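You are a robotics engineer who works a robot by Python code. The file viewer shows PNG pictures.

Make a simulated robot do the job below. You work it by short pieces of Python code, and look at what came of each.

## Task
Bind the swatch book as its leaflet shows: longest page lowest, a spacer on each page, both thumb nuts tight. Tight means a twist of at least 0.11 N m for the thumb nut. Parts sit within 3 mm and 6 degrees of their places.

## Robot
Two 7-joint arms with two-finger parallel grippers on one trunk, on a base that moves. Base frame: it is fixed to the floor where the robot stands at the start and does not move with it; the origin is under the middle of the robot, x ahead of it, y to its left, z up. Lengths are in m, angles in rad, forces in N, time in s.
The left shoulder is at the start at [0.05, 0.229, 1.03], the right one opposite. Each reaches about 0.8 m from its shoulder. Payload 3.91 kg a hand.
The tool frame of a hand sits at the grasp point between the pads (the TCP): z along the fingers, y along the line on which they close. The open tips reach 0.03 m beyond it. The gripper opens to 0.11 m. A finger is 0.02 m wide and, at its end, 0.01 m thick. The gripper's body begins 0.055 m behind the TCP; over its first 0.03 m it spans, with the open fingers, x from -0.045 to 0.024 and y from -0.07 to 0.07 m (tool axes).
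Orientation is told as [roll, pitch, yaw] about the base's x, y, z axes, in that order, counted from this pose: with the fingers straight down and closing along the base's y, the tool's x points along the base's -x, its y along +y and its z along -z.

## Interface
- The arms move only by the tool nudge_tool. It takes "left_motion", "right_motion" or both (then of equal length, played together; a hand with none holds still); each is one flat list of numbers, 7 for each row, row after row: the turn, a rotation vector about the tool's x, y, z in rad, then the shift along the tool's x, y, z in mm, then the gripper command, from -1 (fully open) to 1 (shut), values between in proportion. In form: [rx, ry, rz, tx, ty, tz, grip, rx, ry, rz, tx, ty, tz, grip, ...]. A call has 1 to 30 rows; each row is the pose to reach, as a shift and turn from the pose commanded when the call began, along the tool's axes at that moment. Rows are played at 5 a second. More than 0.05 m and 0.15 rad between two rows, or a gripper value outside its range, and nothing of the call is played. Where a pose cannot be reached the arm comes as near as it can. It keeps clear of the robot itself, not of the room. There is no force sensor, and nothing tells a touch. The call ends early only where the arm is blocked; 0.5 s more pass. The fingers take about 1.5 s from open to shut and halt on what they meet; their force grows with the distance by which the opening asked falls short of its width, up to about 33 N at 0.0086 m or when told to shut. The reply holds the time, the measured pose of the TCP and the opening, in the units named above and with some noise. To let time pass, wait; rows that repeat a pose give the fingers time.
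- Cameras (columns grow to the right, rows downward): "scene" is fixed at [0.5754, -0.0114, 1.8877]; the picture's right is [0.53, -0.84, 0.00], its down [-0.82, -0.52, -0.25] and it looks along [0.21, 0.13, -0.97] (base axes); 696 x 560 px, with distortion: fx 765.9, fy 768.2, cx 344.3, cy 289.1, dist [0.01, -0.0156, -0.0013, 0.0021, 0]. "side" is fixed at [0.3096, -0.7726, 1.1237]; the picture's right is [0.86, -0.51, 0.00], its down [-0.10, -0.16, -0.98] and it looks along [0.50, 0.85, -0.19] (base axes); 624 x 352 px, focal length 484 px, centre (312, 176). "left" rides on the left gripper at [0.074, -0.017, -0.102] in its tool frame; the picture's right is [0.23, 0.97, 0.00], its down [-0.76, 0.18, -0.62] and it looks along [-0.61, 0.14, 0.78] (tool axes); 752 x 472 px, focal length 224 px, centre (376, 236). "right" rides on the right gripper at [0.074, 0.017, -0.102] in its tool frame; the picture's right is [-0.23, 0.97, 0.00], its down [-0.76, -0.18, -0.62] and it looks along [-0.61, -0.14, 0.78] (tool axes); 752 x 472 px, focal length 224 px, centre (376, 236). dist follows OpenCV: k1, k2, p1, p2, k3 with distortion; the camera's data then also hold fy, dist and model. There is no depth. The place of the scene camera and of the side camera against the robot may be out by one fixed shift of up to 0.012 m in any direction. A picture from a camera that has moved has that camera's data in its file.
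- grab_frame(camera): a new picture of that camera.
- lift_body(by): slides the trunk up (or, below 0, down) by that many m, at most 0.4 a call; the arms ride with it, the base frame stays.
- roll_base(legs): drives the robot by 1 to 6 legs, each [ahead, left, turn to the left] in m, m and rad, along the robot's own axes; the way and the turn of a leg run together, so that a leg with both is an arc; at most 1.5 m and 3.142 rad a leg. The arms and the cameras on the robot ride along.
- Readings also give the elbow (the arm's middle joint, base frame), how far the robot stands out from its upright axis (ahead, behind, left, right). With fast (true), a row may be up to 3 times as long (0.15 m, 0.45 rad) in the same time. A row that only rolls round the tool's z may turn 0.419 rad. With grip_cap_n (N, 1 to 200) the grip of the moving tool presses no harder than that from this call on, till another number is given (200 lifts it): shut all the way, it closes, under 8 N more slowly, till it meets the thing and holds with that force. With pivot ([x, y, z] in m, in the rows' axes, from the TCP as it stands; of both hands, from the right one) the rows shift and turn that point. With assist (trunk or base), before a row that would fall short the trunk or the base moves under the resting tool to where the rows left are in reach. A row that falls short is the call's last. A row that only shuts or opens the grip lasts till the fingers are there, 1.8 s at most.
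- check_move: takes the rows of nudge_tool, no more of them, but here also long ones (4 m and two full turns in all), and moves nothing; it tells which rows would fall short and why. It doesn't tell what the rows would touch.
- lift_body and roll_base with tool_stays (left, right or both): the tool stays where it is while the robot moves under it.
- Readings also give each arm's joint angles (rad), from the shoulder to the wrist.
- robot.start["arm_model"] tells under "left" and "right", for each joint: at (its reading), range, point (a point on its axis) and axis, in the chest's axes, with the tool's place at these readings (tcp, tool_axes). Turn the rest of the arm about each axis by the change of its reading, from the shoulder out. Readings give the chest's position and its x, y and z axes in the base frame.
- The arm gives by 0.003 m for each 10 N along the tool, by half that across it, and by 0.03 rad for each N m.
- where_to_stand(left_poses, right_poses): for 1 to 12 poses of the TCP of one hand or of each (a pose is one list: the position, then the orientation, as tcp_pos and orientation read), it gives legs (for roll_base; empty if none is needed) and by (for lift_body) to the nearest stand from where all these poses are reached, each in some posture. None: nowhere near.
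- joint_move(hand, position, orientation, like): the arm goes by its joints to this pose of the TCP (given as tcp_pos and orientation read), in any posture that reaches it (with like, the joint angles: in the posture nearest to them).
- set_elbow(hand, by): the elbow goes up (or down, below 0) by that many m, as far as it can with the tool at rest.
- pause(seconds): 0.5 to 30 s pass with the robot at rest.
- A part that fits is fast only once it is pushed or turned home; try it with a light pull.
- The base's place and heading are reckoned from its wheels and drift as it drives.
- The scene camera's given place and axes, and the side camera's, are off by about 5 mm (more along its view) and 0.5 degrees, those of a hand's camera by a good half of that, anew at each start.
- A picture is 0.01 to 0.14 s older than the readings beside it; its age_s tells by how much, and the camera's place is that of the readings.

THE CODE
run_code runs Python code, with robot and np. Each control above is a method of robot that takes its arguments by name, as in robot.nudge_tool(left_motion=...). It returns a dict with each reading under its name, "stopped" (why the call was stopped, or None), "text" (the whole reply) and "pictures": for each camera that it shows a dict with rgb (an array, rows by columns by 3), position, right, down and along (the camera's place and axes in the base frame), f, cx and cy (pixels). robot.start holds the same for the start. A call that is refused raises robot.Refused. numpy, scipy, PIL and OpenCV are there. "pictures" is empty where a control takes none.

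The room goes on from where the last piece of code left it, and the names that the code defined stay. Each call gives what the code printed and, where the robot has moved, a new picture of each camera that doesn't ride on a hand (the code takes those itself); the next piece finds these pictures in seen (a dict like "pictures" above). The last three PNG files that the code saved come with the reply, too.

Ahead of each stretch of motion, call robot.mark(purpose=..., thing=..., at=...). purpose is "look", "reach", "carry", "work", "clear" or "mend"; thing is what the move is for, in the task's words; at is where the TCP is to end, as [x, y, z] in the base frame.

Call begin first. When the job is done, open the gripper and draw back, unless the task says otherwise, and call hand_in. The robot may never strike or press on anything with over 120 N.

Request:
begin()

```text
The code runs in /workdir/runs/start0.
clock: 0.0
left_tcp_pos: [0.3273, 0.2588, 1.1084]
left_orientation: [0.0, 0.0, 0.001]
left_width: 0.1098
left_joint angles: [-0.168, 2.307, 0.745, 1.904, -0.716, 1.707, -2.395]
left_elbow: [0.1014, 0.4529, 1.2447]
right_tcp_pos: [0.4065, -0.0843, 1.101]
right_orientation: [0.0, 0.002, 0.001]
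right_width: 0.1101
right_joint angles: [1.997, 0.412, -1.288, 1.539, -1.154, 2.011, -1.862]
right_elbow: [0.3121, -0.3355, 1.1563]
trunk travel left (down, up): [-0.25, 0.253]
robot x, y, heading: [0.0009, -0.0043, -0.001]
stands out: [0.453, 0.295, 0.524, 0.403]
chest position: [0.0005, 0.0005, 1.03]
chest axes: [[1.0, 0.0, 0.0], [0.0, 1.0, 0.0], [0.0, 0.0, 1.0]]
at 0 s; pictures: scene, side
```

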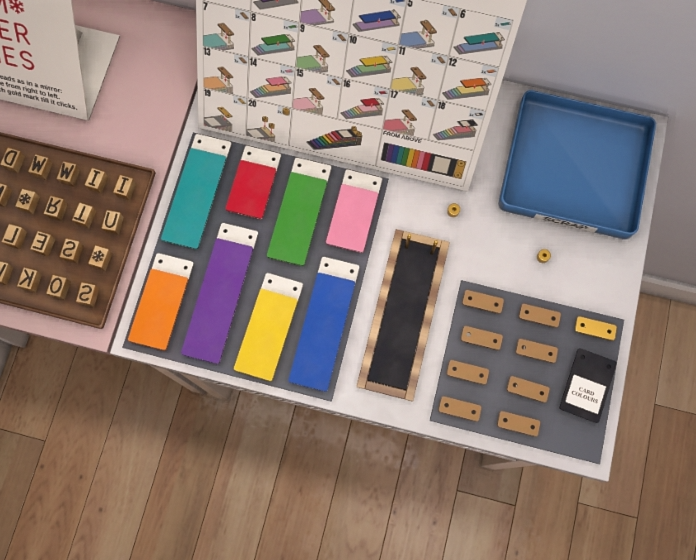

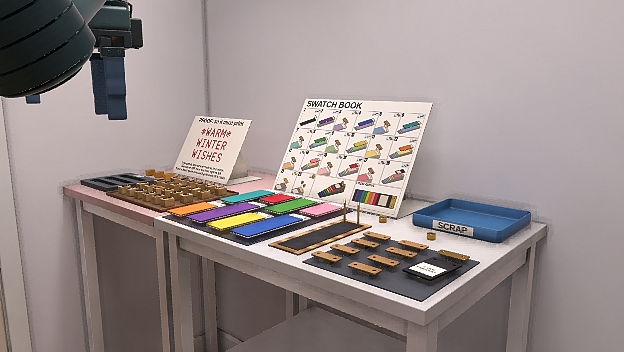

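```python
import cv2, os, json
from PIL import Image
print(robot.start.keys())
for k,v in robot.start.items():
    if k not in('pictures',): print(k, v)
P=robot.start['pictures']
for k,v in P.items():
    print(k,{a:(b if a!='rgb' else b.shape) for a,b in v.items()})
def save(name,img,s=1,crop=None):
    if crop is not None:
        x0,y0,x1,y1=crop; img=img[y0:y1,x0:x1]
    im=Image.fromarray(np.ascontiguousarray(img.astype(np.uint8)))
    if s!=1: im=im.resize((int(im.width*s),int(im.height*s)),Image.LANCZOS)
    im.save(name)
save('a.png',P['scene']['rgb'],4,(190,0,530,200))
save('b.png',P['side']['rgb'],7,(270,90,440,225))
save('c.png',P['scene']['rgb'],3.5,(340,180,680,480))
```

```text
dict_keys(['stopped', 'text', 'clock', 'left_tcp_pos', 'left_orientation', 'left_width', 'left_joint angles', 'left_elbow', 'right_tcp_pos', 'right_orientation', 'right_width', 'right_joint angles', 'right_elbow', 'trunk travel left (down, up)', 'robot x, y, heading', 'stands out', 'chest position', 'chest axes', 'pictures', 'arm_model'])
stopped None
text clock: 0.0
left_tcp_pos: [0.3273, 0.2588, 1.1084]
left_orientation: [0.0, 0.0, 0.001]
left_width: 0.1098
left_joint angles: [-0.168, 2.307, 0.745, 1.904, -0.716, 1.707, -2.395]
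left_elbow: [0.1014, 0.4529, 1.2447]
right_tcp_pos: [0.4065, -0.0843, 1.101]
right_orientation: [0.0, 0.002, 0.001]
right_width: 0.1101
right_joint angles: [1.997, 0.412, -1.288, 1.539, -1.154, 2.011, -1.862]
right_elbow: [0.3121, -0.3355, 1.1563]
trunk travel left (down, up): [-0.25, 0.253]
robot x, y, heading: [0.0009, -0.0043, -0.001]
stands out: [0.453, 0.295, 0.524, 0.403]
chest position: [0.0005, 0.0005, 1.03]
chest axes: [[1.0, 0.0, 0.0], [0.0, 1.0, 0.0], [0.0, 0.0, 1.0]]
clock 0.0
left_tcp_pos [0.3273, 0.2588, 1.1084]
left_orientation [0.0, 0.0, 0.001]
left_width 0.1098
left_joint angles [-0.168, 2.307, 0.745, 1.904, -0.716, 1.707, -2.395]
left_elbow [0.1014, 0.4529, 1.2447]
right_tcp_pos [0.4065, -0.0843, 1.101]
right_orientation [0.0, 0.002, 0.001]
right_width 0.1101
right_joint angles [1.997, 0.412, -1.288, 1.539, -1.154, 2.011, -1.862]
right_elbow [0.3121, -0.3355, 1.1563]
trunk travel left (down, up) [-0.25, 0.253]
robot x, y, heading [0.0009, -0.0043, -0.001]
stands out [0.453, 0.295, 0.524, 0.403]
chest position [0.0005, 0.0005, 1.03]
chest axes [[1.0, 0.0, 0.0], [0.0, 1.0, 0.0], [0.0, 0.0, 1.0]]
arm_model {'left': {'at': [-0.16738, 2.30698, 0.74578, 1.90381, -0.71541, 1.70763, -2.39494], 'range': [[-1.15192, 2.96706], [-0.40143, 2.56563], [-2.56563, 2.56563], [0.03491, 2.51327], [-2.86234, 2.86234], [-2.00713, 2.00713], [-3.00197, 3.00197]], 'point': [[0.05, 0.1646, 0.0], [0.05, 0.229, 0.0], [0.0604, 0.2979, 0.0616], [0.1008, 0.4496, 0.2127], [0.178, 0.396, 0.2408], [0.3264, 0.2588, 0.2686], [0.3264, 0.2588, 0.2136]], 'axis': [[0.0, -1.0, 0.0], [0.986, 0.0, -0.1666], [-0.1119, -0.741, -0.6621], [0.5783, 0.4933, -0.6498], [-0.7271, 0.6728, -0.1364], [0.6792, 0.734, 0.0], [0.0, 0.0, 1.0]], 'slides': [False, False, False, False, False, False, False], 'tcp':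 [0.3264, 0.2588, 0.0786], 'tool_axes': [[-1.0, 0.0, 0.0], [0.0, 1.0, 0.0], [0.0, 0.0, -1.0]]}, 'right': {'at': [1.99648, 0.41155, -1.28718, 1.53973, -1.15419, 2.00992, -1.86139], 'range': [[-1.15192, 2.96706], [-0.40143, 2.56563], [-2.56563, 2.56563], [0.03491, 2.51327], [-2.86234, 2.86234], [-2.00713, 2.00713], [-3.00197, 3.00197]], 'point': [[0.05, -0.1646, 0.0], [0.05, -0.229, 0.0], [0.1276, -0.2662, 0.0352], [0.3134, -0.3354, 0.1256], [0.3549, -0.2607, 0.1737], [0.408, -0.0839, 0.2604], [0.408, -0.0839, 0.2054]], 'axis': [[0.0, -1.0, 0.0], [0.4129, 0.0, -0.9108], [0.8347, -0.4001, 0.3784], [-0.4984, -0.2564, 0.8282], [0.2601, 0.867, 0.425], [-0.958, 0.2869, 0.0009], [-0.0009, 0.0001, -1.0]], 'slides': [False, False, False, False, False, False, False], 'tcp': [0.4078, -0.0839, 0.0704], 'tool_axes': [[-1.0, 0.0004, 0.0009], [0.0004, 1.0, 0.0], [-0.0009, 0.0001, -1.0]]}}
scene {'position': array([ 0.5754, -0.0114,  1.8877]), 'right': array([ 0.5347, -0.845 ,  0.    ]), 'down': array([-0.8184, -0.5179, -0.249 ]), 'along': array([ 0.2104,  0.1331, -0.9685]), 'f': 765.9, 'cx': 344.3, 'cy': 289.1, 'fy': 768.2, 'dist': array([ 0.01  , -0.0156, -0.0013,  0.0021,  0.    ]), 'model': 'radial', 'age_s': 0.06, 'rgb': (560, 696, 3)}
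right {'position': array([ 0.3346, -0.0662,  1.203 ]), 'right': array([2.288e-01, 9.735e-01, 3.000e-04]), 'down': array([ 0.7616, -0.1792,  0.6227]), 'along': array([ 0.6062, -0.1422, -0.7824]), 'f': 223.6, 'cx': 376.0, 'cy': 236.0, 'age_s': 0.035, 'rgb': (472, 752, 3)}
left {'position': array([0.2532, 0.2404, 1.2121]), 'right': array([-2.288e-01,  9.734e-01, -1.000e-04]), 'down': array([0.7605, 0.1788, 0.6242]), 'along': array([ 0.6076,  0.1428, -0.7813]), 'f': 223.6, 'cx': 376.0, 'cy': 236.0, 'age_s': 0.044, 'rgb': (472, 752, 3)}
side {'position': array([ 0.3096, -0.7726,  1.1237]), 'right': array([ 0.8612, -0.5083,  0.    ]), 'down': array([-0.0966, -0.1636, -0.9818]), 'along': array([ 0.4991,  0.8455, -0.19  ]), 'f': 483.6, 'cx': 312.0, 'cy': 176.0, 'age_s': 0.064, 'rgb': (352, 624, 3)}
at 0 s; pictures: a.png, b.png, c.png
```

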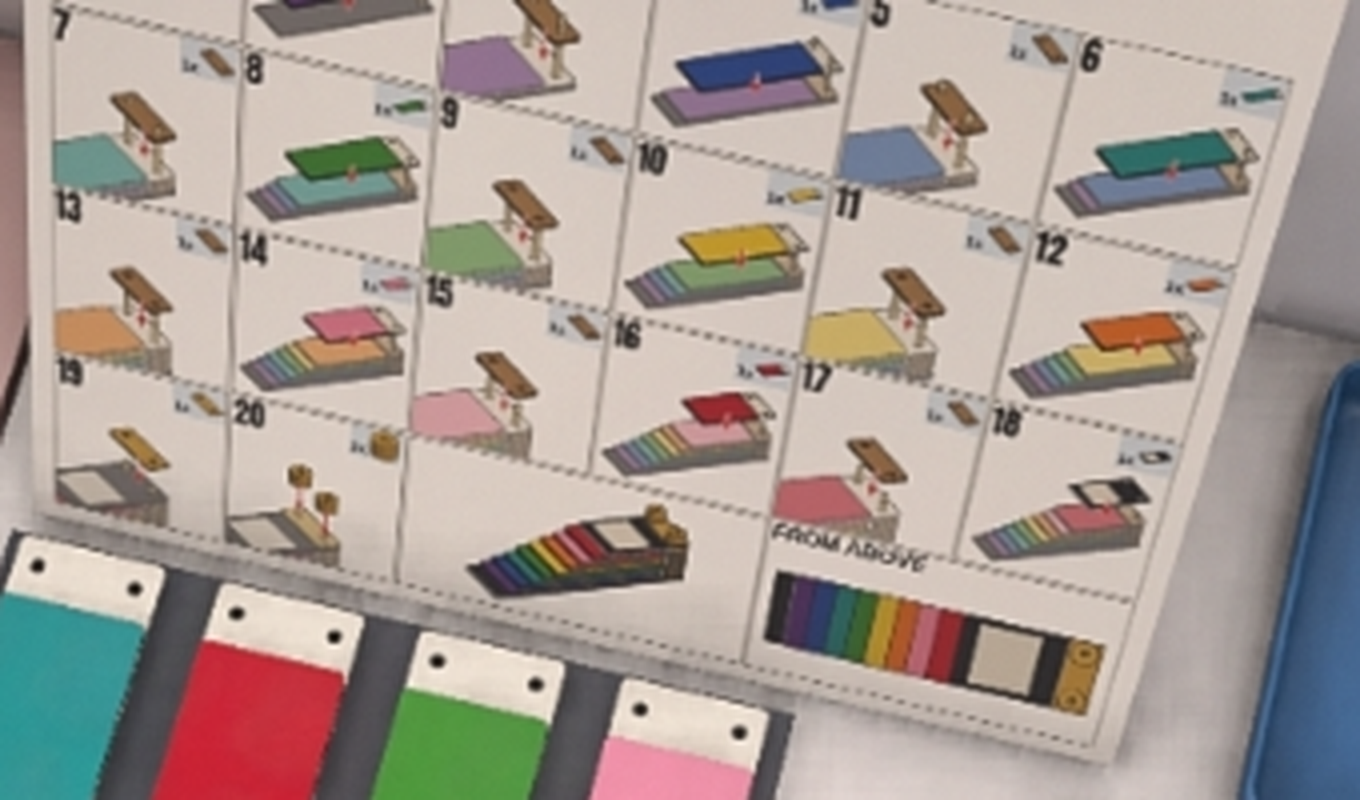

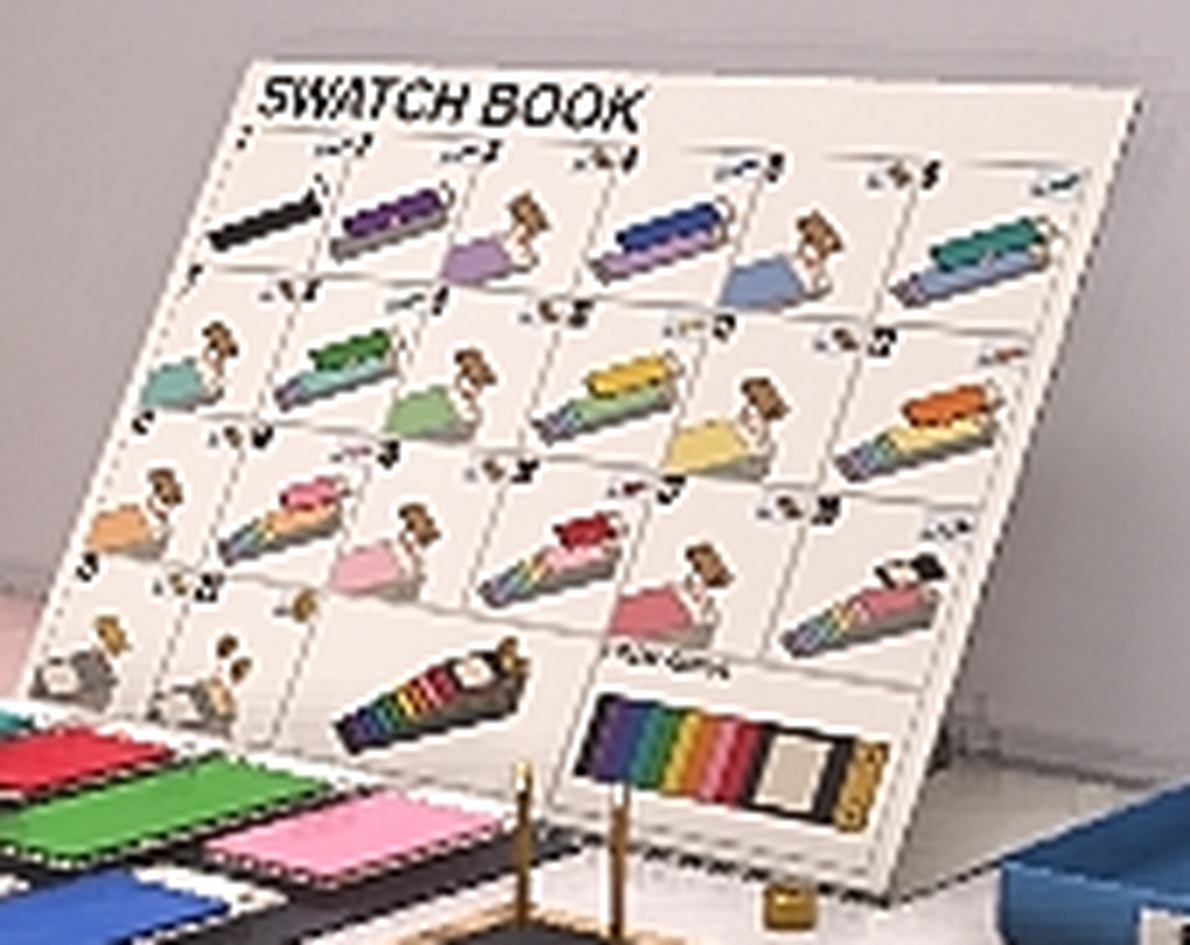

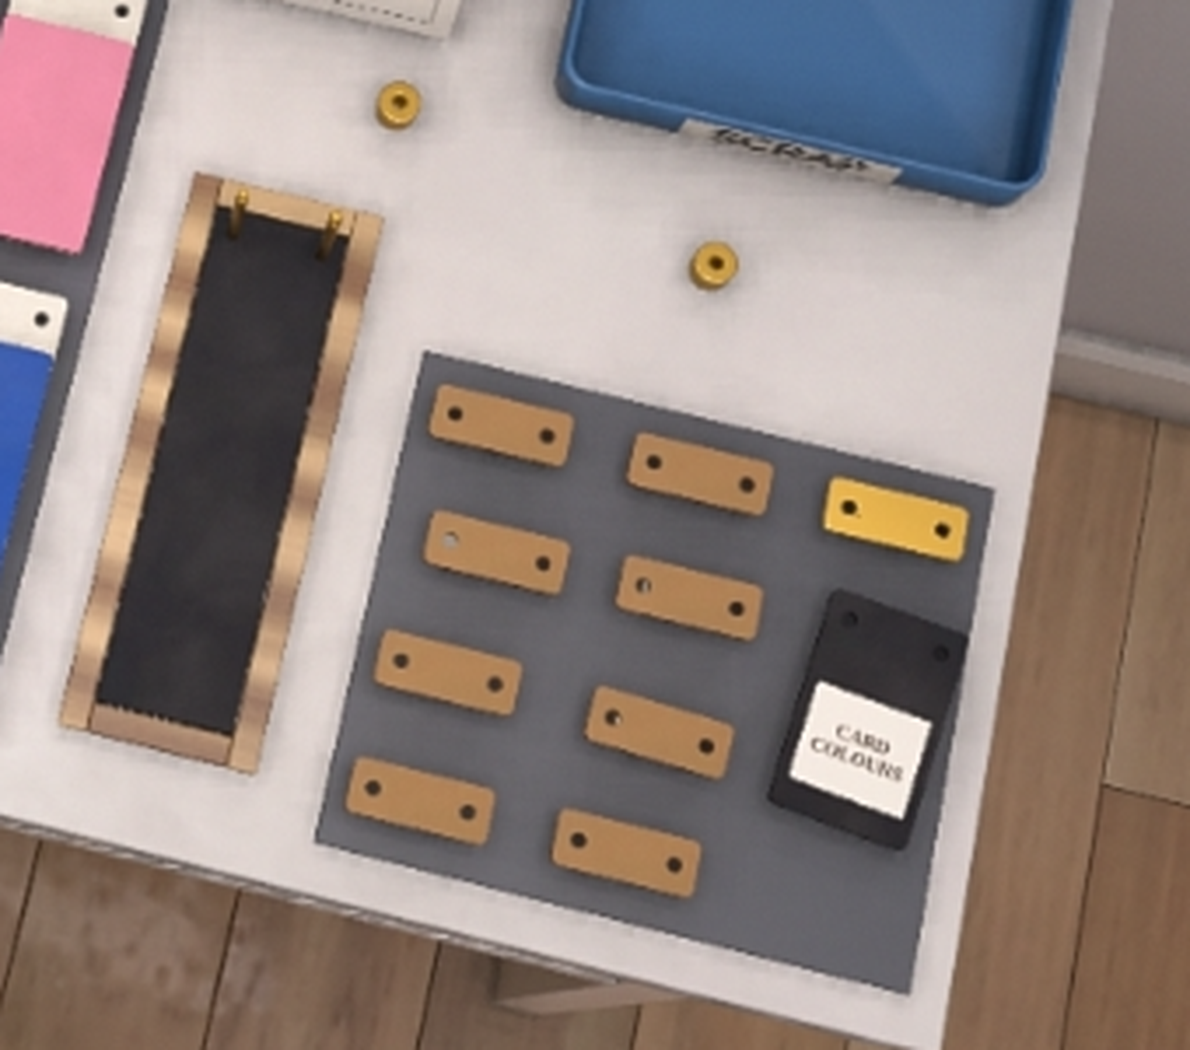

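```python
save('a.png',P['side']['rgb'],5,(260,190,500,320))
save('b.png',P['side']['rgb'],6,(150,170,360,270))
save('c.png',np.vstack([P['left']['rgb'],P['right']['rgb']]),1.4)
```

```text
at 0 s; pictures: a.png, b.png, c.png
```

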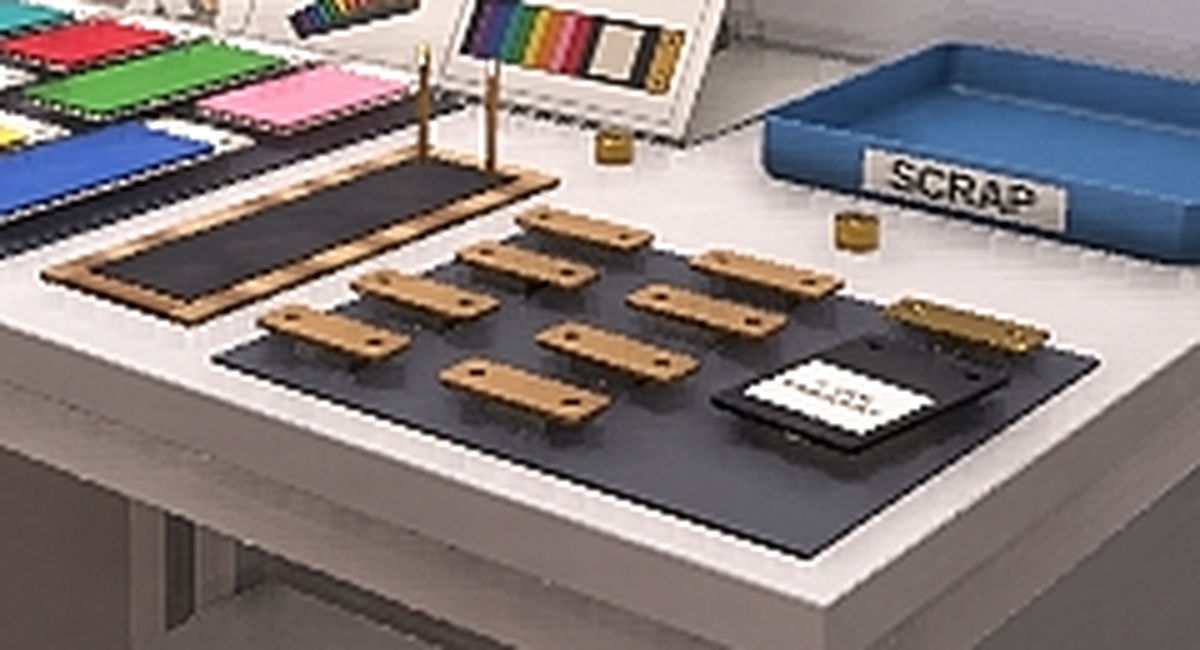

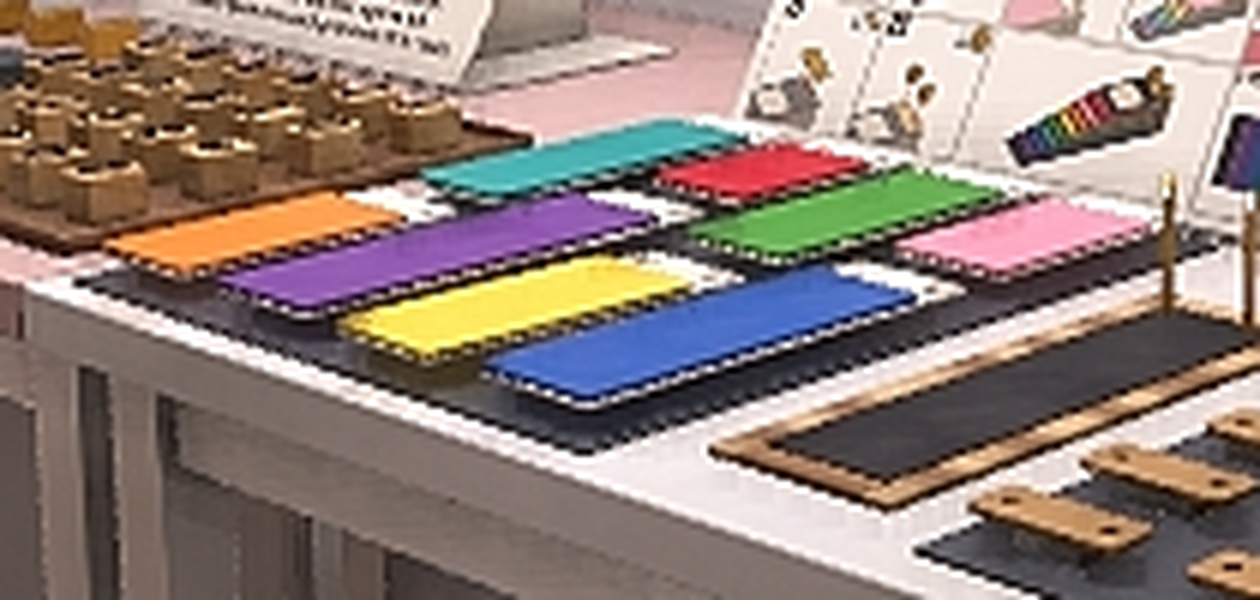

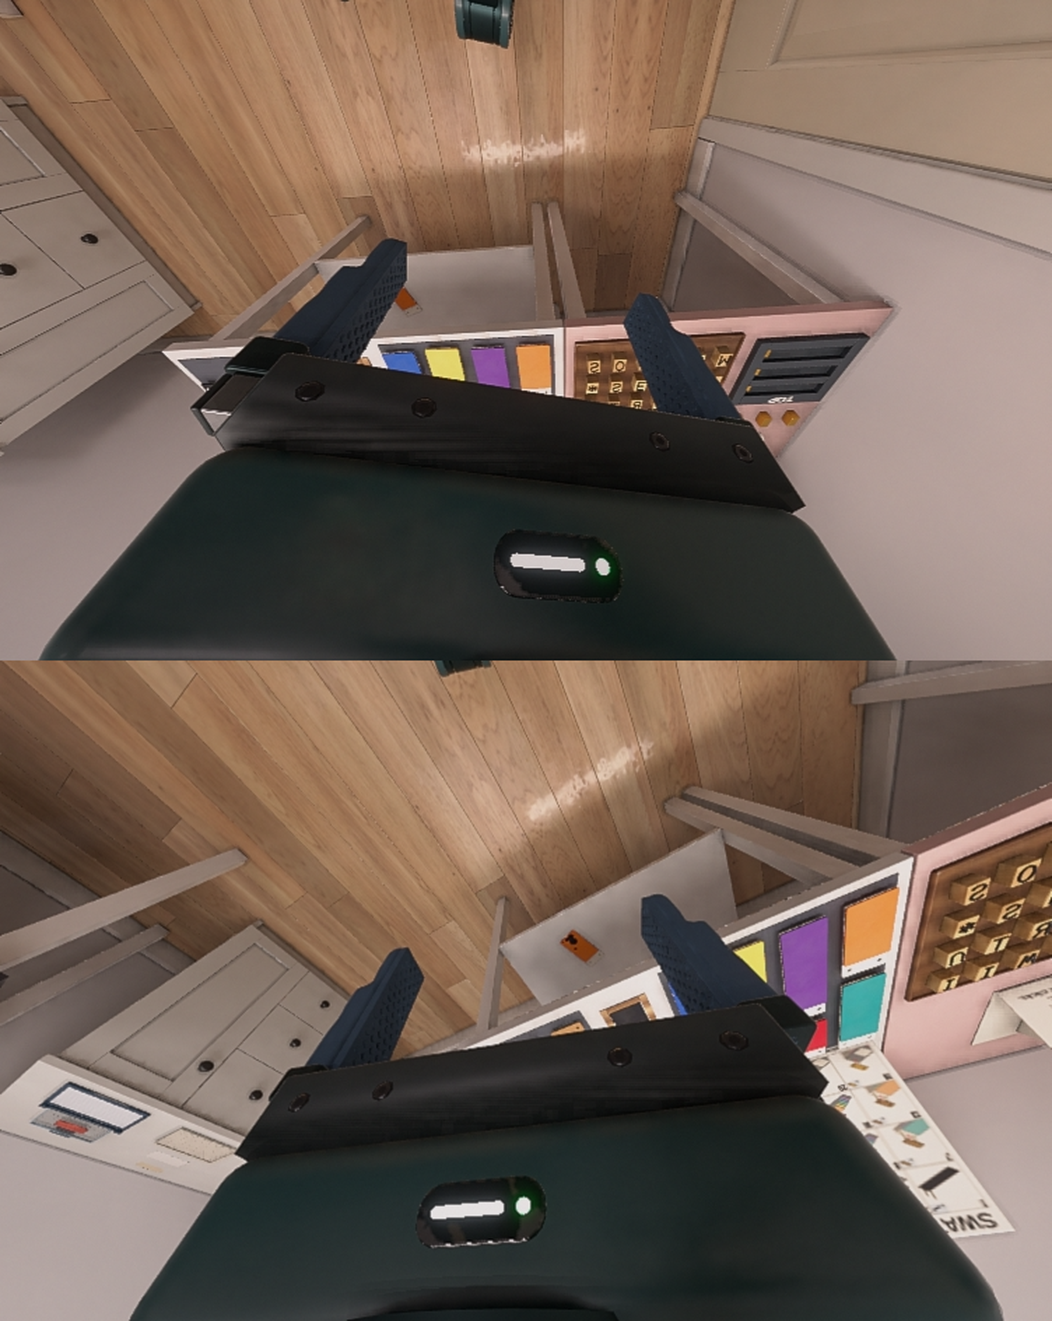

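```python
from scipy.spatial.transform import Rotation as Rot
from scipy.optimize import least_squares
np.set_printoptions(precision=4,suppress=True,linewidth=150)
def camK(c):
    return np.array([[c['f'],0,c['cx']],[0,c.get('fy',c['f']),c['cy']],[0,0,1.]]), np.array(c.get('dist',np.zeros(5)),float)
def camR(c):
    M=np.array([c['right'],c['down'],c['along']],float)
    u,_,vt=np.linalg.svd(M); return u@vt
def ray(c,uv):
    K,d=camK(c)
    p=cv2.undistortPoints(np.array(uv,float).reshape(-1,1,2),K,d).reshape(-1,2)
    v=np.c_[p,np.ones(len(p))]@camR(c)
    v/=np.linalg.norm(v,axis=1)[:,None]
    return v if np.ndim(uv)>1 else v[0]
def proj(c,X):
    K,d=camK(c); Xc=(np.atleast_2d(X)-c['position'])@camR(c).T
    uv=cv2.projectPoints(Xc.reshape(-1,1,3),np.zeros(3),np.zeros(3),K,d)[0].reshape(-1,2)
    return uv if np.ndim(X)>1 else uv[0]
def onz(c,uv,z):
    v=ray(c,uv); o=np.array(c['position'])
    t=(z-o[2])/v[...,2]
    return o+v*t[...,None] if np.ndim(uv)>1 else o+v*t
def tri(obs):
    A=np.zeros((3,3));b=np.zeros(3)
    for c,uv in obs:
        v=ray(c,uv);M=np.eye(3)-np.outer(v,v);A+=M;b+=M@c['position']
    X=np.linalg.solve(A,b)
    return X,[np.round(proj(c,X)-uv,2) for c,uv in obs]
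def avg(cam,n=6):
    ims=[];
    for i in range(n):
        r=robot.grab_frame(camera=cam); c=r['pictures'][cam]; ims.append(c['rgb'].astype(float))
    c=dict(c); c['rgb']=np.mean(ims,0); c['ims']=ims; return c
S0=avg('scene',8); D0=avg('side',8)
print(np.std(S0['ims'],0).mean(),np.std(D0['ims'],0).mean())
def cS(x,y): return ((x+.5)/3.5-.5+340,(y+.5)/3.5-.5+180)
def cD(x,y): return ((x+.5)/5-.5+260,(y+.5)/5-.5+190)
pts={'tablecorner':((609,479.5),cD(824,606)),
'mat fr':(cS(909,994),cD(812,555)),
'mat fl':(cS(316,841),cD(213,359)),
'mat br':(cS(994,490),cD(1102,360)),
'frame fl':(cS(61,724),cD(42,273)),
'frame fr':(cS(253,772),cD(190,318)),
'frame br':(cS(385,216),cD(560,179)),
'postL top':(cS(243,196),cD(424,48)),
'postR top':(cS(336,217),cD(494,62)),
'postL bot':(cS(234,234),cD(424,157)),
'postR bot':(cS(324,256),cD(491,171)),
'nut1':(cS(399,101),cD(614,135)),
'nut2':(cS(715,263),cD(857,216)),
'sp4 hl':(cS(373,788),cD(295,316)),
'sp4 hr':(cS(468,812),cD(373,342)),
'sp8 hl':(cS(578,840),cD(477,372)),
'sp8 hr':(cS(675,864),cD(570,402)),
}
for k,(a,b) in pts.items(): print(k,*tri([(S0,a),(D0,b)]))
save('a.png',D0['rgb'],8,(290,195,450,300))
save('b.png',S0['rgb'],3.5,(100,120,420,420))
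```

```text
0.7038081161778365 0.6984305750191762
tablecorner [ 0.773  -0.3086  0.8078] [array([-3.1 ,  1.19]), array([ 3.08, -0.74])]
mat fr [ 0.7855 -0.2879  0.8113] [array([-1.91,  0.74]), array([ 1.84, -0.44])]
mat fl [ 0.7119 -0.0627  0.8116] [array([-1.84,  1.16]), array([ 1.68, -0.26])]
mat br [ 0.9827 -0.2239  0.8119] [array([-1.63,  0.53]), array([ 1.3 , -0.39])]
frame fl [0.6968 0.047  0.8136] [array([-1.67,  1.16]), array([ 1.45, -0.18])]
frame fr [ 0.7216 -0.0276  0.814 ] [array([-1.7 ,  1.08]), array([ 1.5 , -0.23])]
frame br [0.9495 0.0457 0.8138] [array([-2.03,  1.04]), array([ 1.46, -0.35])]
postL top [0.9082 0.0945 0.868 ] [array([-1.51,  0.83]), array([ 1.05, -0.23])]
postR top [0.9207 0.0587 0.8677] [array([-1.5 ,  0.79]), array([ 1.05, -0.24])]
postL bot [0.9087 0.0942 0.8175] [array([-1.38,  0.76]), array([ 1.  , -0.21])]
postR bot [0.9198 0.0577 0.8187] [array([-1.62,  0.86]), array([ 1.18, -0.26])]
nut1 [0.9941 0.0655 0.8226] [array([-1.44,  0.72]), array([ 1.  , -0.25])]
nut2 [ 1.0028 -0.0808  0.8226] [array([-1.44,  0.59]), array([ 1.04, -0.3 ])]
sp4 hl [ 0.7404 -0.0707  0.8248] [array([-1.52,  0.9 ]), array([ 1.34, -0.23])]
sp4 hr [ 0.7515 -0.1064  0.8247] [array([-2.15,  1.2 ]), array([ 1.91, -0.36])]
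sp8 hl [ 0.7655 -0.1482  0.8249] [array([-1.96,  1.01]), array([ 1.75, -0.36])]
sp8 hr [ 0.7773 -0.1843  0.8245] [array([-2.33,  1.12]), array([ 2.1 , -0.47])]
at 0 s; pictures: a.png, b.png
```

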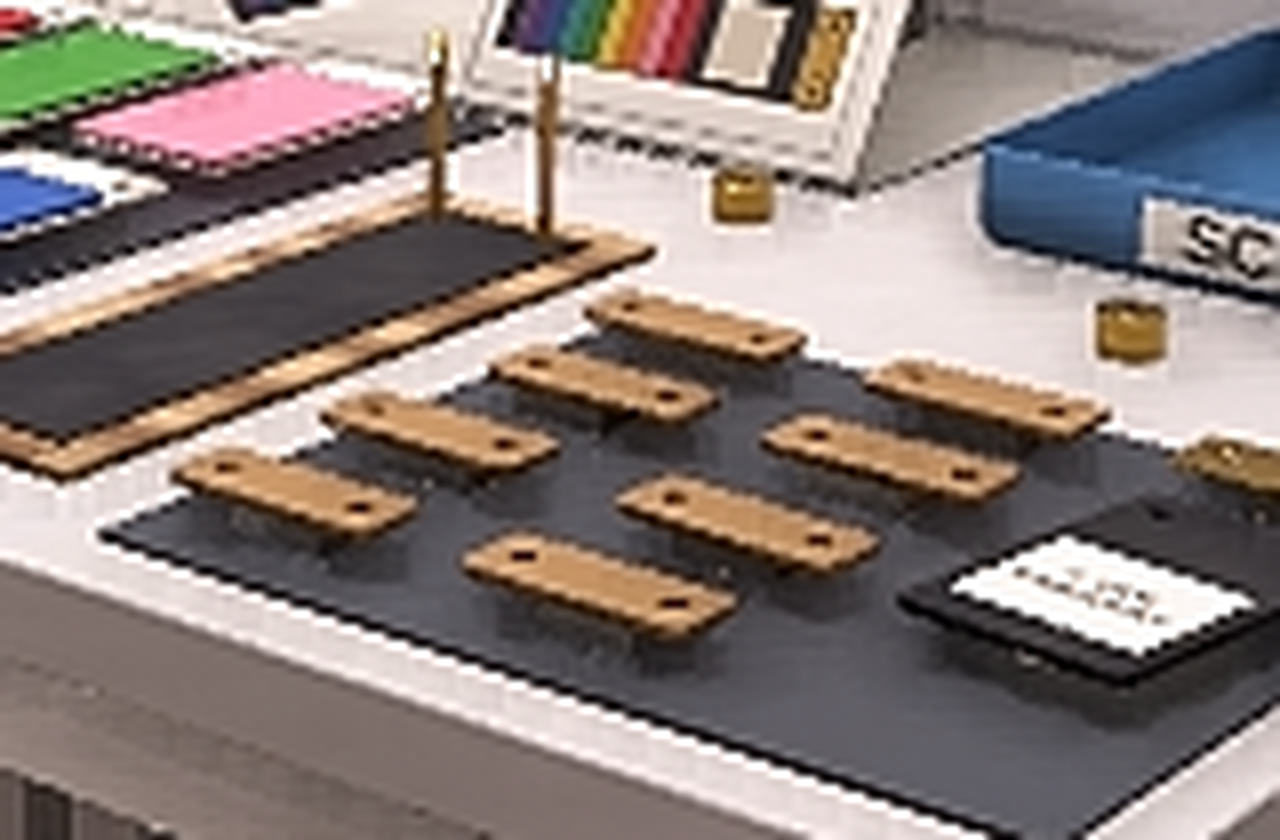

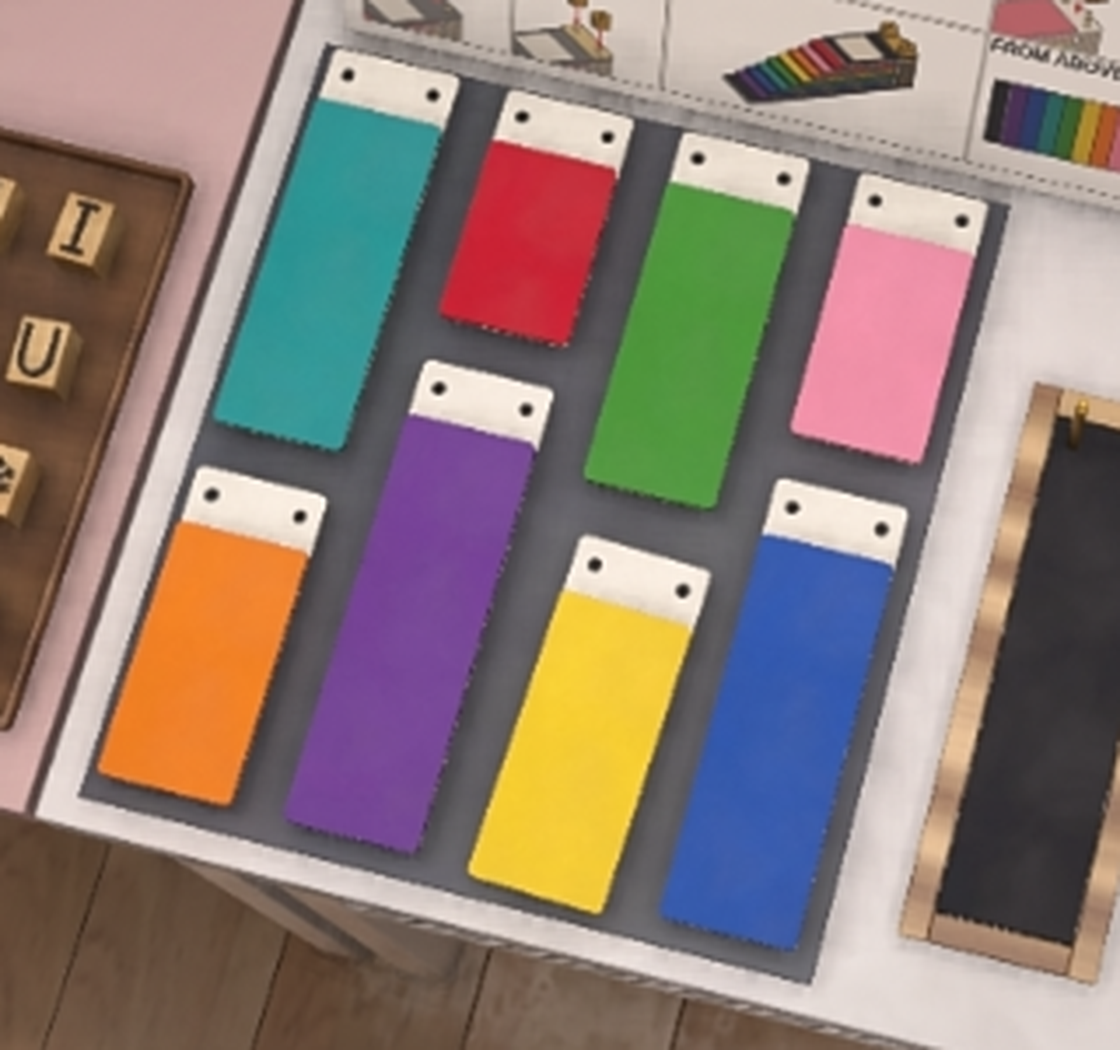

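```python
def blob(img,uv,r=4,it=3,bg=None):
    g=img.astype(float); g=g[...,0] if g.ndim==3 else g
    u,v=uv
    for _ in range(it):
        x0,y0=int(round(u)),int(round(v)); R=int(np.ceil(r))+2
        pt=g[y0-R:y0+R+1,x0-R:x0+R+1]; yy,xx=np.mgrid[y0-R:y0+R+1,x0-R:x0+R+1]
        d=np.hypot(xx-u,yy-v); b=np.median(pt[(d>r-0.7)&(d<r+0.7)]) if bg is None else bg
        w=np.clip(b*0.93-pt,0,None)*(d<r)
        u,v=(w*xx).sum()/w.sum(),(w*yy).sum()/w.sum()
    return np.array([u,v])
def cP(x,y): return ((x+.5)/3.5-.5+100,(y+.5)/3.5-.5+120)
H0={'teal':[cP(348,75),cP(433,95)],'red':[cP(522,117),cP(608,137)],'green':[cP(697,159),cP(784,179)],'pink':[cP(875,201),cP(962,221)],
'orange':[cP(211,495),cP(300,516)],'purple':[cP(438,388),cP(526,409)],'yellow':[cP(595,565),cP(683,591)],'blue':[cP(792,507),cP(881,529)],
's1':[cS(455,413),cS(547,436)],'s2':[cS(450,540),cS(543,563)],'s3':[cS(401,661),cS(495,684)],'s4':[cS(373,788),cS(468,812)],
's5':[cS(654,462),cS(747,484)],'s6':[cS(643,585),cS(737,608)],'s7':[cS(613,717),cS(707,746)],'s8':[cS(578,840),cS(675,864)],
'brass':[cS(849,507),cS(942,530)],'cover':[cS(850,619),cS(941,653)]}
ends={'teal':[cP(215,423),cP(343,452)],'red':[cP(440,316),cP(568,346)],'green':[cP(584,480),cP(714,510)],'pink':[cP(791,433),cP(921,465)],
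'orange':[cP(97,774),cP(231,806)],'purple':[cP(285,821),cP(417,853)],'yellow':[cP(467,875),cP(602,915)],'blue':[cP(661,917),cP(796,950)],'cover':[cS(768,800),cS(905,850)]}
HS={}
for k,v in H0.items():
    uv=np.array([blob(S0['rgb'],p,3.6) for p in v]) if k not in('cover',) else np.array(v); HS[k]=uv
    X=onz(S0,uv,0.8247); d=X[0]-X[1]; c=X.mean(0)
    s=''
    if k in ends:
        E=onz(S0,np.array(ends[k]),0.8247); s='w %.1f len-from-holes %.1f'%(1e3*np.linalg.norm(E[0]-E[1]),1e3*np.linalg.norm(E.mean(0)-c))
    print(k,c,'sp %.2f'%(1e3*np.linalg.norm(d)),'yaw %.2f'%np.degrees(np.arctan2(d[1],d[0])-np.pi/2),s)
def topview(c,ctr,yaw,z,w,h,res):
    # picture up = along yaw, right = -y
    ex=np.array([np.cos(yaw),np.sin(yaw),0]);ey=np.array([-np.sin(yaw),np.cos(yaw),0])
    W,Hh=int(w/res),int(h/res)
    jj,ii=np.meshgrid(np.arange(W),np.arange(Hh))
    X=np.array([ctr[0],ctr[1],z])+((Hh-1)/2-ii)[...,None]*res*ex+((W-1)/2-jj)[...,None]*res*ey
    uv=proj(c,X.reshape(-1,3)).reshape(Hh,W,2).astype(np.float32)
    return np.clip(cv2.remap(c['rgb'].astype(np.float32),uv[...,0],uv[...,1],cv2.INTER_CUBIC),0,255)
save('a.png',topview(S0,(0.87,0.08),0.311,0.8247,0.84,0.56,0.0006))
# leaflet
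def cB(x,y): return ((x+.5)/7-.5+270,(y+.5)/7-.5+90)
def cA(x,y): return ((x+.5)/4-.5+190,(y+.5)/4-.5+0)
print('leaf br',tri([(S0,cA(1112,762)),(D0,cB(888,900))]))
print('leaf cell6 tr',tri([(S0,cA(1293,80)),(D0,cB(1090,170))]))
print('leaf bl',onz(S0,cA(30,505),0.812))
```

```text
teal [0.8891 0.4247 0.8247] sp 38.19 yaw 18.04 w 55.4 len-from-holes 163.3
red [0.9132 0.3504 0.8247] sp 38.14 yaw 18.05 w 55.8 len-from-holes 95.2
green [0.9375 0.2763 0.8247] sp 38.07 yaw 18.01 w 55.5 len-from-holes 149.2
pink [0.9617 0.202  0.8247] sp 37.93 yaw 18.25 w 55.7 len-from-holes 108.9
orange [0.7049 0.3645 0.8247] sp 38.16 yaw 18.12 w 56.3 len-from-holes 122.6
purple [0.7933 0.3113 0.8247] sp 37.95 yaw 18.10 w 55.0 len-from-holes 189.7
yellow [0.7641 0.2138 0.8247] sp 37.97 yaw 15.46 w 56.5 len-from-holes 136.0
blue [0.8289 0.1586 0.8247] sp 37.96 yaw 18.14 w 55.3 len-from-holes 176.1
s1 [ 0.8971 -0.0413  0.8247] sp 38.15 yaw 18.06 
s2 [ 0.8517 -0.0657  0.8247] sp 37.66 yaw 14.41 
s3 [ 0.798  -0.0737  0.8247] sp 38.15 yaw 18.10 
s4 [ 0.7485 -0.0897  0.8247] sp 38.03 yaw 17.87 
s5 [ 0.9226 -0.1195  0.8247] sp 38.19 yaw 18.05 
s6 [ 0.8759 -0.14    0.8247] sp 38.39 yaw 17.67 
s7 [ 0.8222 -0.1558  0.8247] sp 38.43 yaw 14.80 
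s8 [ 0.774  -0.1679  0.8247] sp 38.07 yaw 17.86 
brass [ 0.9481 -0.1948  0.8247] sp 37.92 yaw 17.99 
cover [ 0.9058 -0.2171  0.8247] sp 37.61 yaw 11.06 w 55.5 len-from-holes 80.0
leaf br (array([1.0339, 0.0631, 0.8137]), [array([-1.39,  0.67]), array([ 0.94, -0.25])])
leaf cell6 tr (array([1.1572, 0.1126, 1.0488]), [array([-1.75,  0.82]), array([ 0.88, -0.34])])
leaf bl [0.9059 0.465  0.812 ]
at 0 s; pictures: a.png
```

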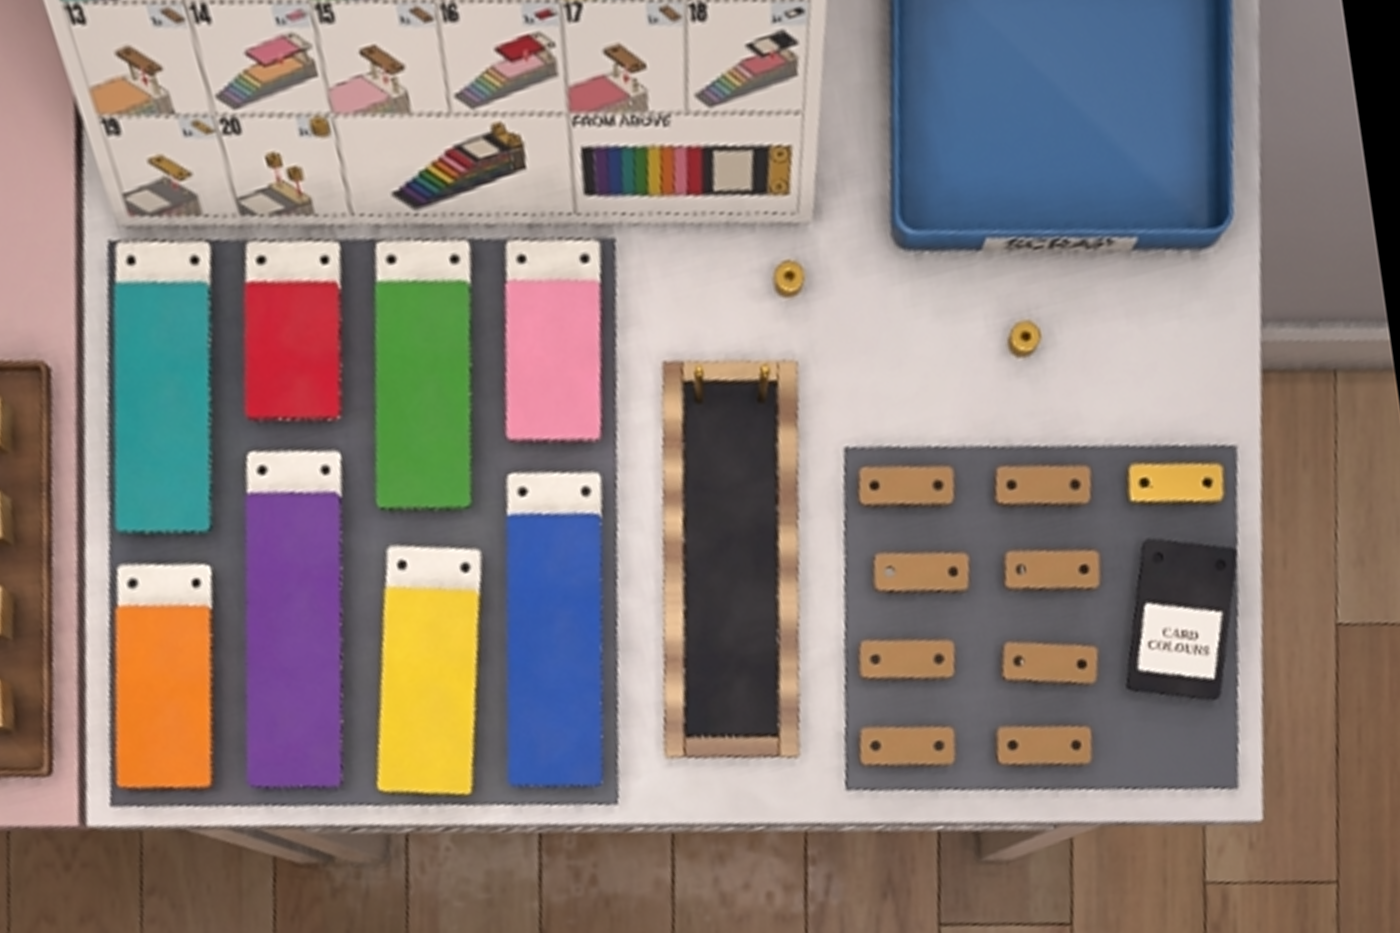

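```python
L0=avg('left',6); R0=avg('right',6)
YT=0.315; OT=np.array([0.9143,0.0763,0.])
RT=Rot.from_euler('z',YT).as_matrix()
def toT(X): return (np.array(X)-OT)@RT
def frT(X): return np.array(X)@RT.T+OT
save('a.png',L0['rgb'],3,(130,0,560,290))
save('b.png',R0['rgb'],3,(250,0,700,290))
def cL(x,y): return ((x+.5)/1.4-.5,(y+.5)/1.4-.5)
def cR(x,y): return ((x+.5)/1.4-.5,(y+.5)/1.4-.5-472)
print('shelf corner L',tri([(L0,cL(532,246)),(R0,cR(722,831))]))
print('table corner L',tri([(L0,cL(563,327)),(R0,cR(912,858))]))
print('leg R foot',tri([(L0,cL(368,218)),(R0,cR(502,899))]))
print('leg L foot',tri([(L0,cL(537,204)),(R0,cR(668,803))]))
for z in (0.0,0.05,0.1,0.15): print(z,onz(L0,cL(484,44),z),onz(R0,cR(465,672),z))
```

```text
shelf corner L (array([0.5916, 0.3349, 0.4089]), [array([-0.  ,  0.46]), array([-0.15, -0.51])])
table corner L (array([0.554 , 0.374 , 0.7965]), [array([-0. , -0.3]), array([0.17, 0.37])])
leg R foot (array([ 0.8103, -0.2794, -0.0463]), [array([-0.24, -1.07]), array([0.48, 0.89])])
leg L foot (array([ 0.6011,  0.3628, -0.0207]), [array([-0.  , -0.17]), array([0.06, 0.18])])
0.0 [0.2017 0.1029 0.    ] [ 0.1514 -0.1943  0.    ]
0.05 [0.2038 0.1086 0.05  ] [ 0.159  -0.1889  0.05  ]
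0.1 [0.2059 0.1143 0.1   ] [ 0.1667 -0.1836  0.1   ]
0.15 [0.208  0.1199 0.15  ] [ 0.1743 -0.1783  0.15  ]
at 0 s; pictures: a.png, b.png
```

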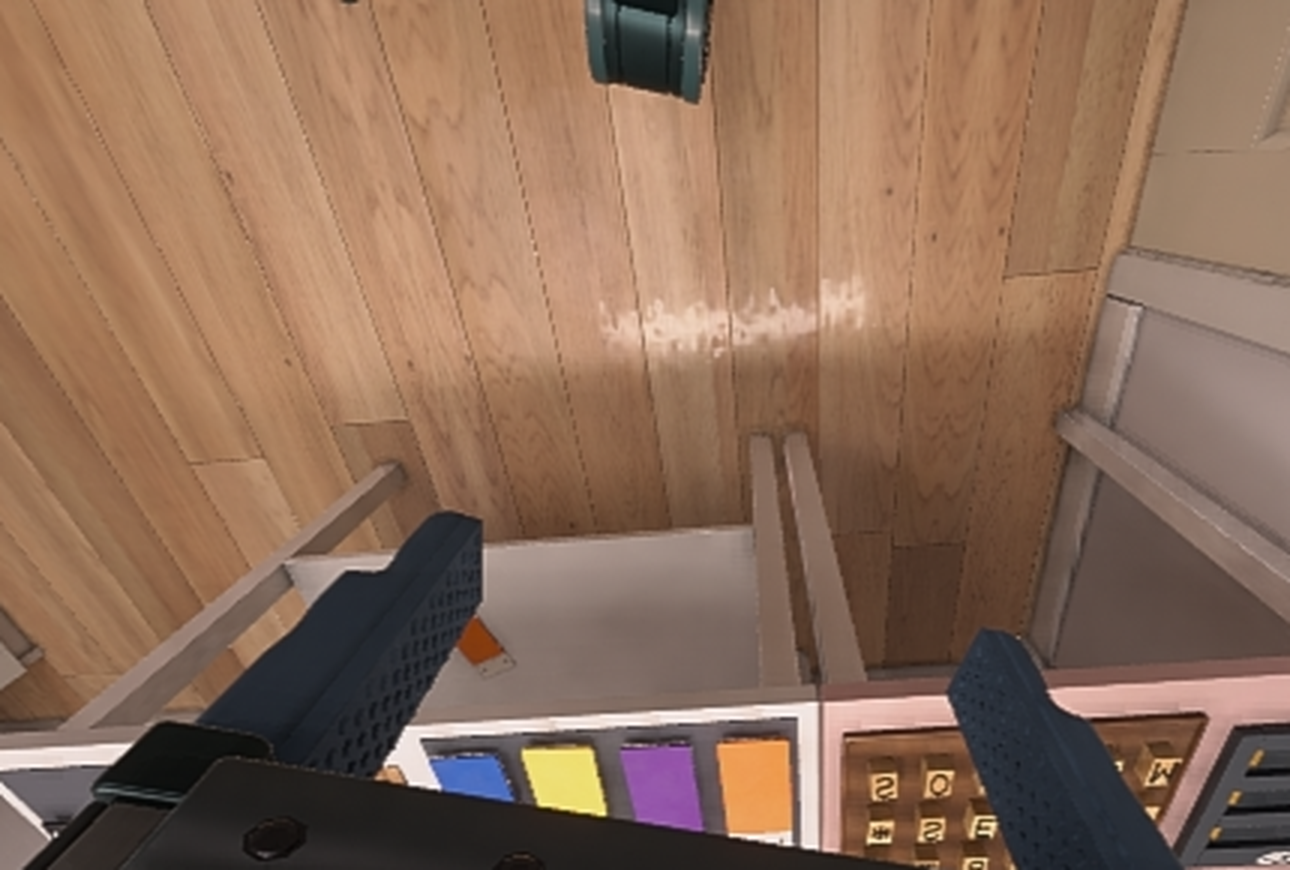

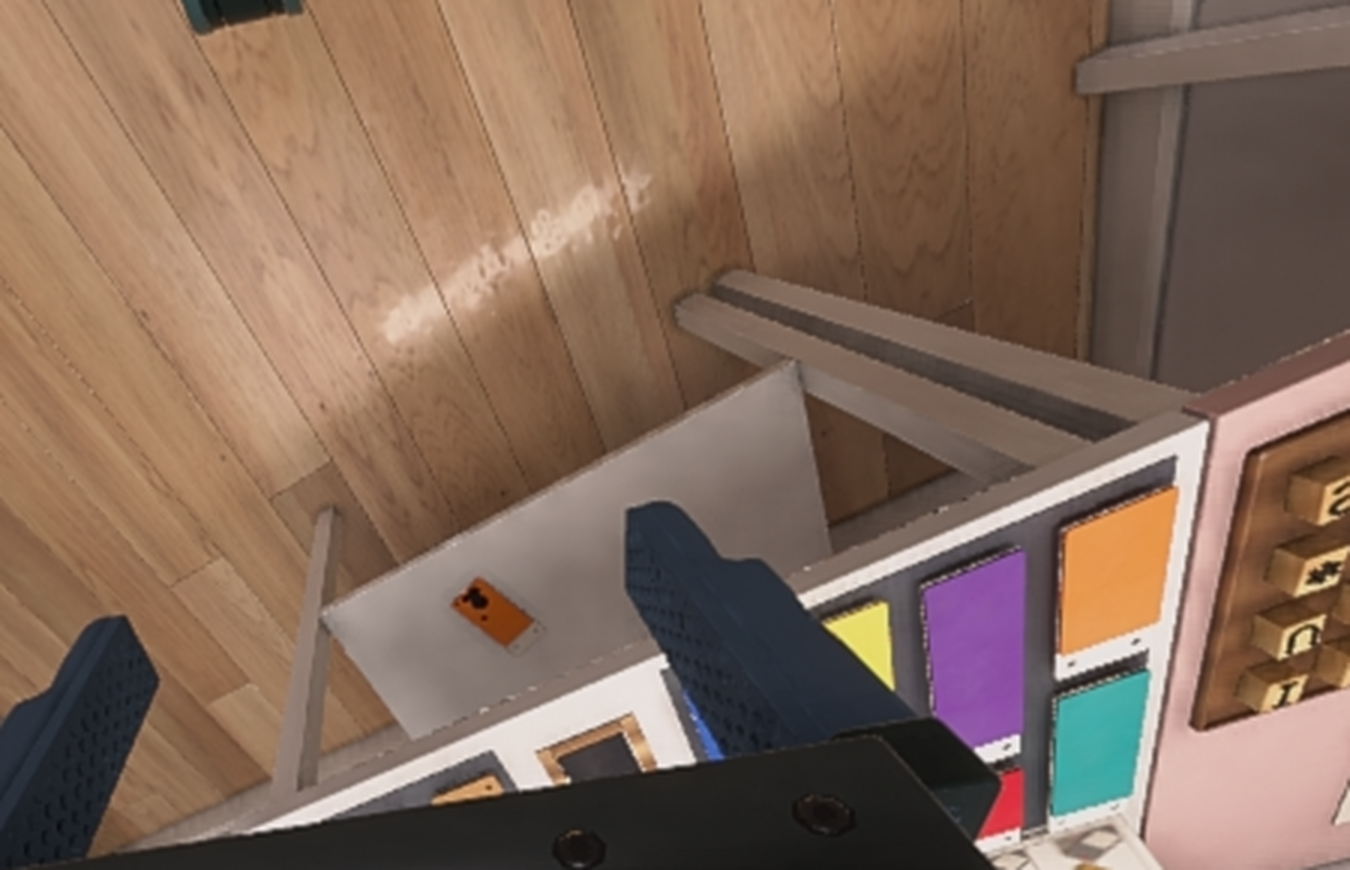

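```python
PT={}
for k,uv in HS.items():
    X=toT(onz(S0,uv,0.8247)); d=X[0]-X[1]; PT[k]=(X.mean(0),np.arctan2(d[1],d[0])-np.pi/2); print(k,PT[k][0],round(np.degrees(PT[k][1]),2))
print(toT([0.9941,0.0655,0.8226]),toT([1.0028,-0.0808,0.8226]),toT([0.773,-0.3086,0.8078]),toT([1.0339,0.0631,0.8137]),toT([1.1572,0.1126,1.0488]))
def pose(x,y,z,yaw=0): return [float(a) for a in frT([x,y,z])]+[0,0,float(YT+yaw)]
lp=[pose(PT[k][0][0]-0.04,PT[k][0][1],0.845) for k in('teal','pink','orange','yellow')]+[pose(-0.04,0,0.845),pose(-0.04,0,0.92)]
rp=[pose(*PT[k][0][:2],0.845) for k in('s4','s8','brass')]+[pose(0,0,0.845),pose(0,0,0.92),pose(0.073,-0.035,0.845)]
r=robot.where_to_stand(left_poses=lp,right_poses=rp); print(r['text'])
AM=robot.start['arm_model']
def fk(hand,q):
    m=AM[hand]; Rm=np.eye(3); t=np.zeros(3); pts=[]
    for i in range(7):
        p=Rm@np.array(m['point'][i])+t; a=Rm@np.array(m['axis'][i]); a/=np.linalg.norm(a); pts.append(p)
        Ri=Rot.from_rotvec(a*(q[i]-m['at'][i])).as_matrix()
        Rm=Ri@Rm; t=Ri@(t-p)+p
    return Rm@np.array(m['tcp'])+t, Rm@np.array(m['tool_axes']).T, np.array(pts)
for h in('left','right'): print(fk(h,robot.start[h+'_joint angles']))
```

```text
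teal [0.084  0.339  0.8247] -0.0
red [0.0839 0.261  0.8247] 0.0
green [0.084  0.183  0.8247] -0.04
pink [0.084  0.1049 0.8247] 0.2
orange [-0.1098  0.3389  0.8247] 0.07
purple [-0.0422  0.261   0.8247] 0.05
yellow [-0.1002  0.1772  0.8247] -2.59
blue [-0.0557  0.1048  0.8247] 0.09
s1 [-0.0528 -0.1065  0.8247] 0.01
s2 [-0.1035 -0.1156  0.8247] -3.64
s3 [-0.1571 -0.1066  0.8247] 0.05
s4 [-0.2091 -0.1065  0.8247] -0.18
s5 [-0.0528 -0.1887  0.8247] 0.0
s6 [-0.1035 -0.1937  0.8247] -0.38
s7 [-0.1595 -0.1922  0.8247] -3.25
s8 [-0.2091 -0.1888  0.8247] -0.19
brass [-0.0518 -0.2683  0.8247] -0.05
cover [-0.0989 -0.2763  0.8247] -6.99
[ 0.0725 -0.035   0.8226] [ 0.0355 -0.1768  0.8226] [-0.2536 -0.3222  0.8078] [ 0.1096 -0.0496  0.8137] [ 0.2422 -0.0407  1.0488]
legs: None
by: None
(array([0.3266, 0.2589, 0.0782]), array([[-1.    , -0.0004, -0.0004],
       [-0.0004,  1.    ,  0.0002],
       [ 0.0004,  0.0002, -1.    ]]), array([[0.05  , 0.1646, 0.    ],
       [0.05  , 0.229 , 0.    ],
       [0.0604, 0.2979, 0.0616],
       [0.1009, 0.4496, 0.2127],
       [0.1782, 0.396 , 0.2407],
       [0.3267, 0.2589, 0.2682],
       [0.3267, 0.2589, 0.2132]]))
(array([ 0.4079, -0.0843,  0.0705]), array([[-1.    ,  0.001 , -0.0014],
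       [ 0.001 ,  1.    , -0.001 ],
       [ 0.0014, -0.0011, -1.    ]]), array([[ 0.05  , -0.1646,  0.    ],
       [ 0.05  , -0.229 ,  0.    ],
       [ 0.1276, -0.2662,  0.0352],
       [ 0.3133, -0.3355,  0.1257],
       [ 0.3549, -0.2609,  0.1738],
       [ 0.4082, -0.0841,  0.2605],
       [ 0.4082, -0.0842,  0.2055]]))
at 0 s; pictures: scene, side
```

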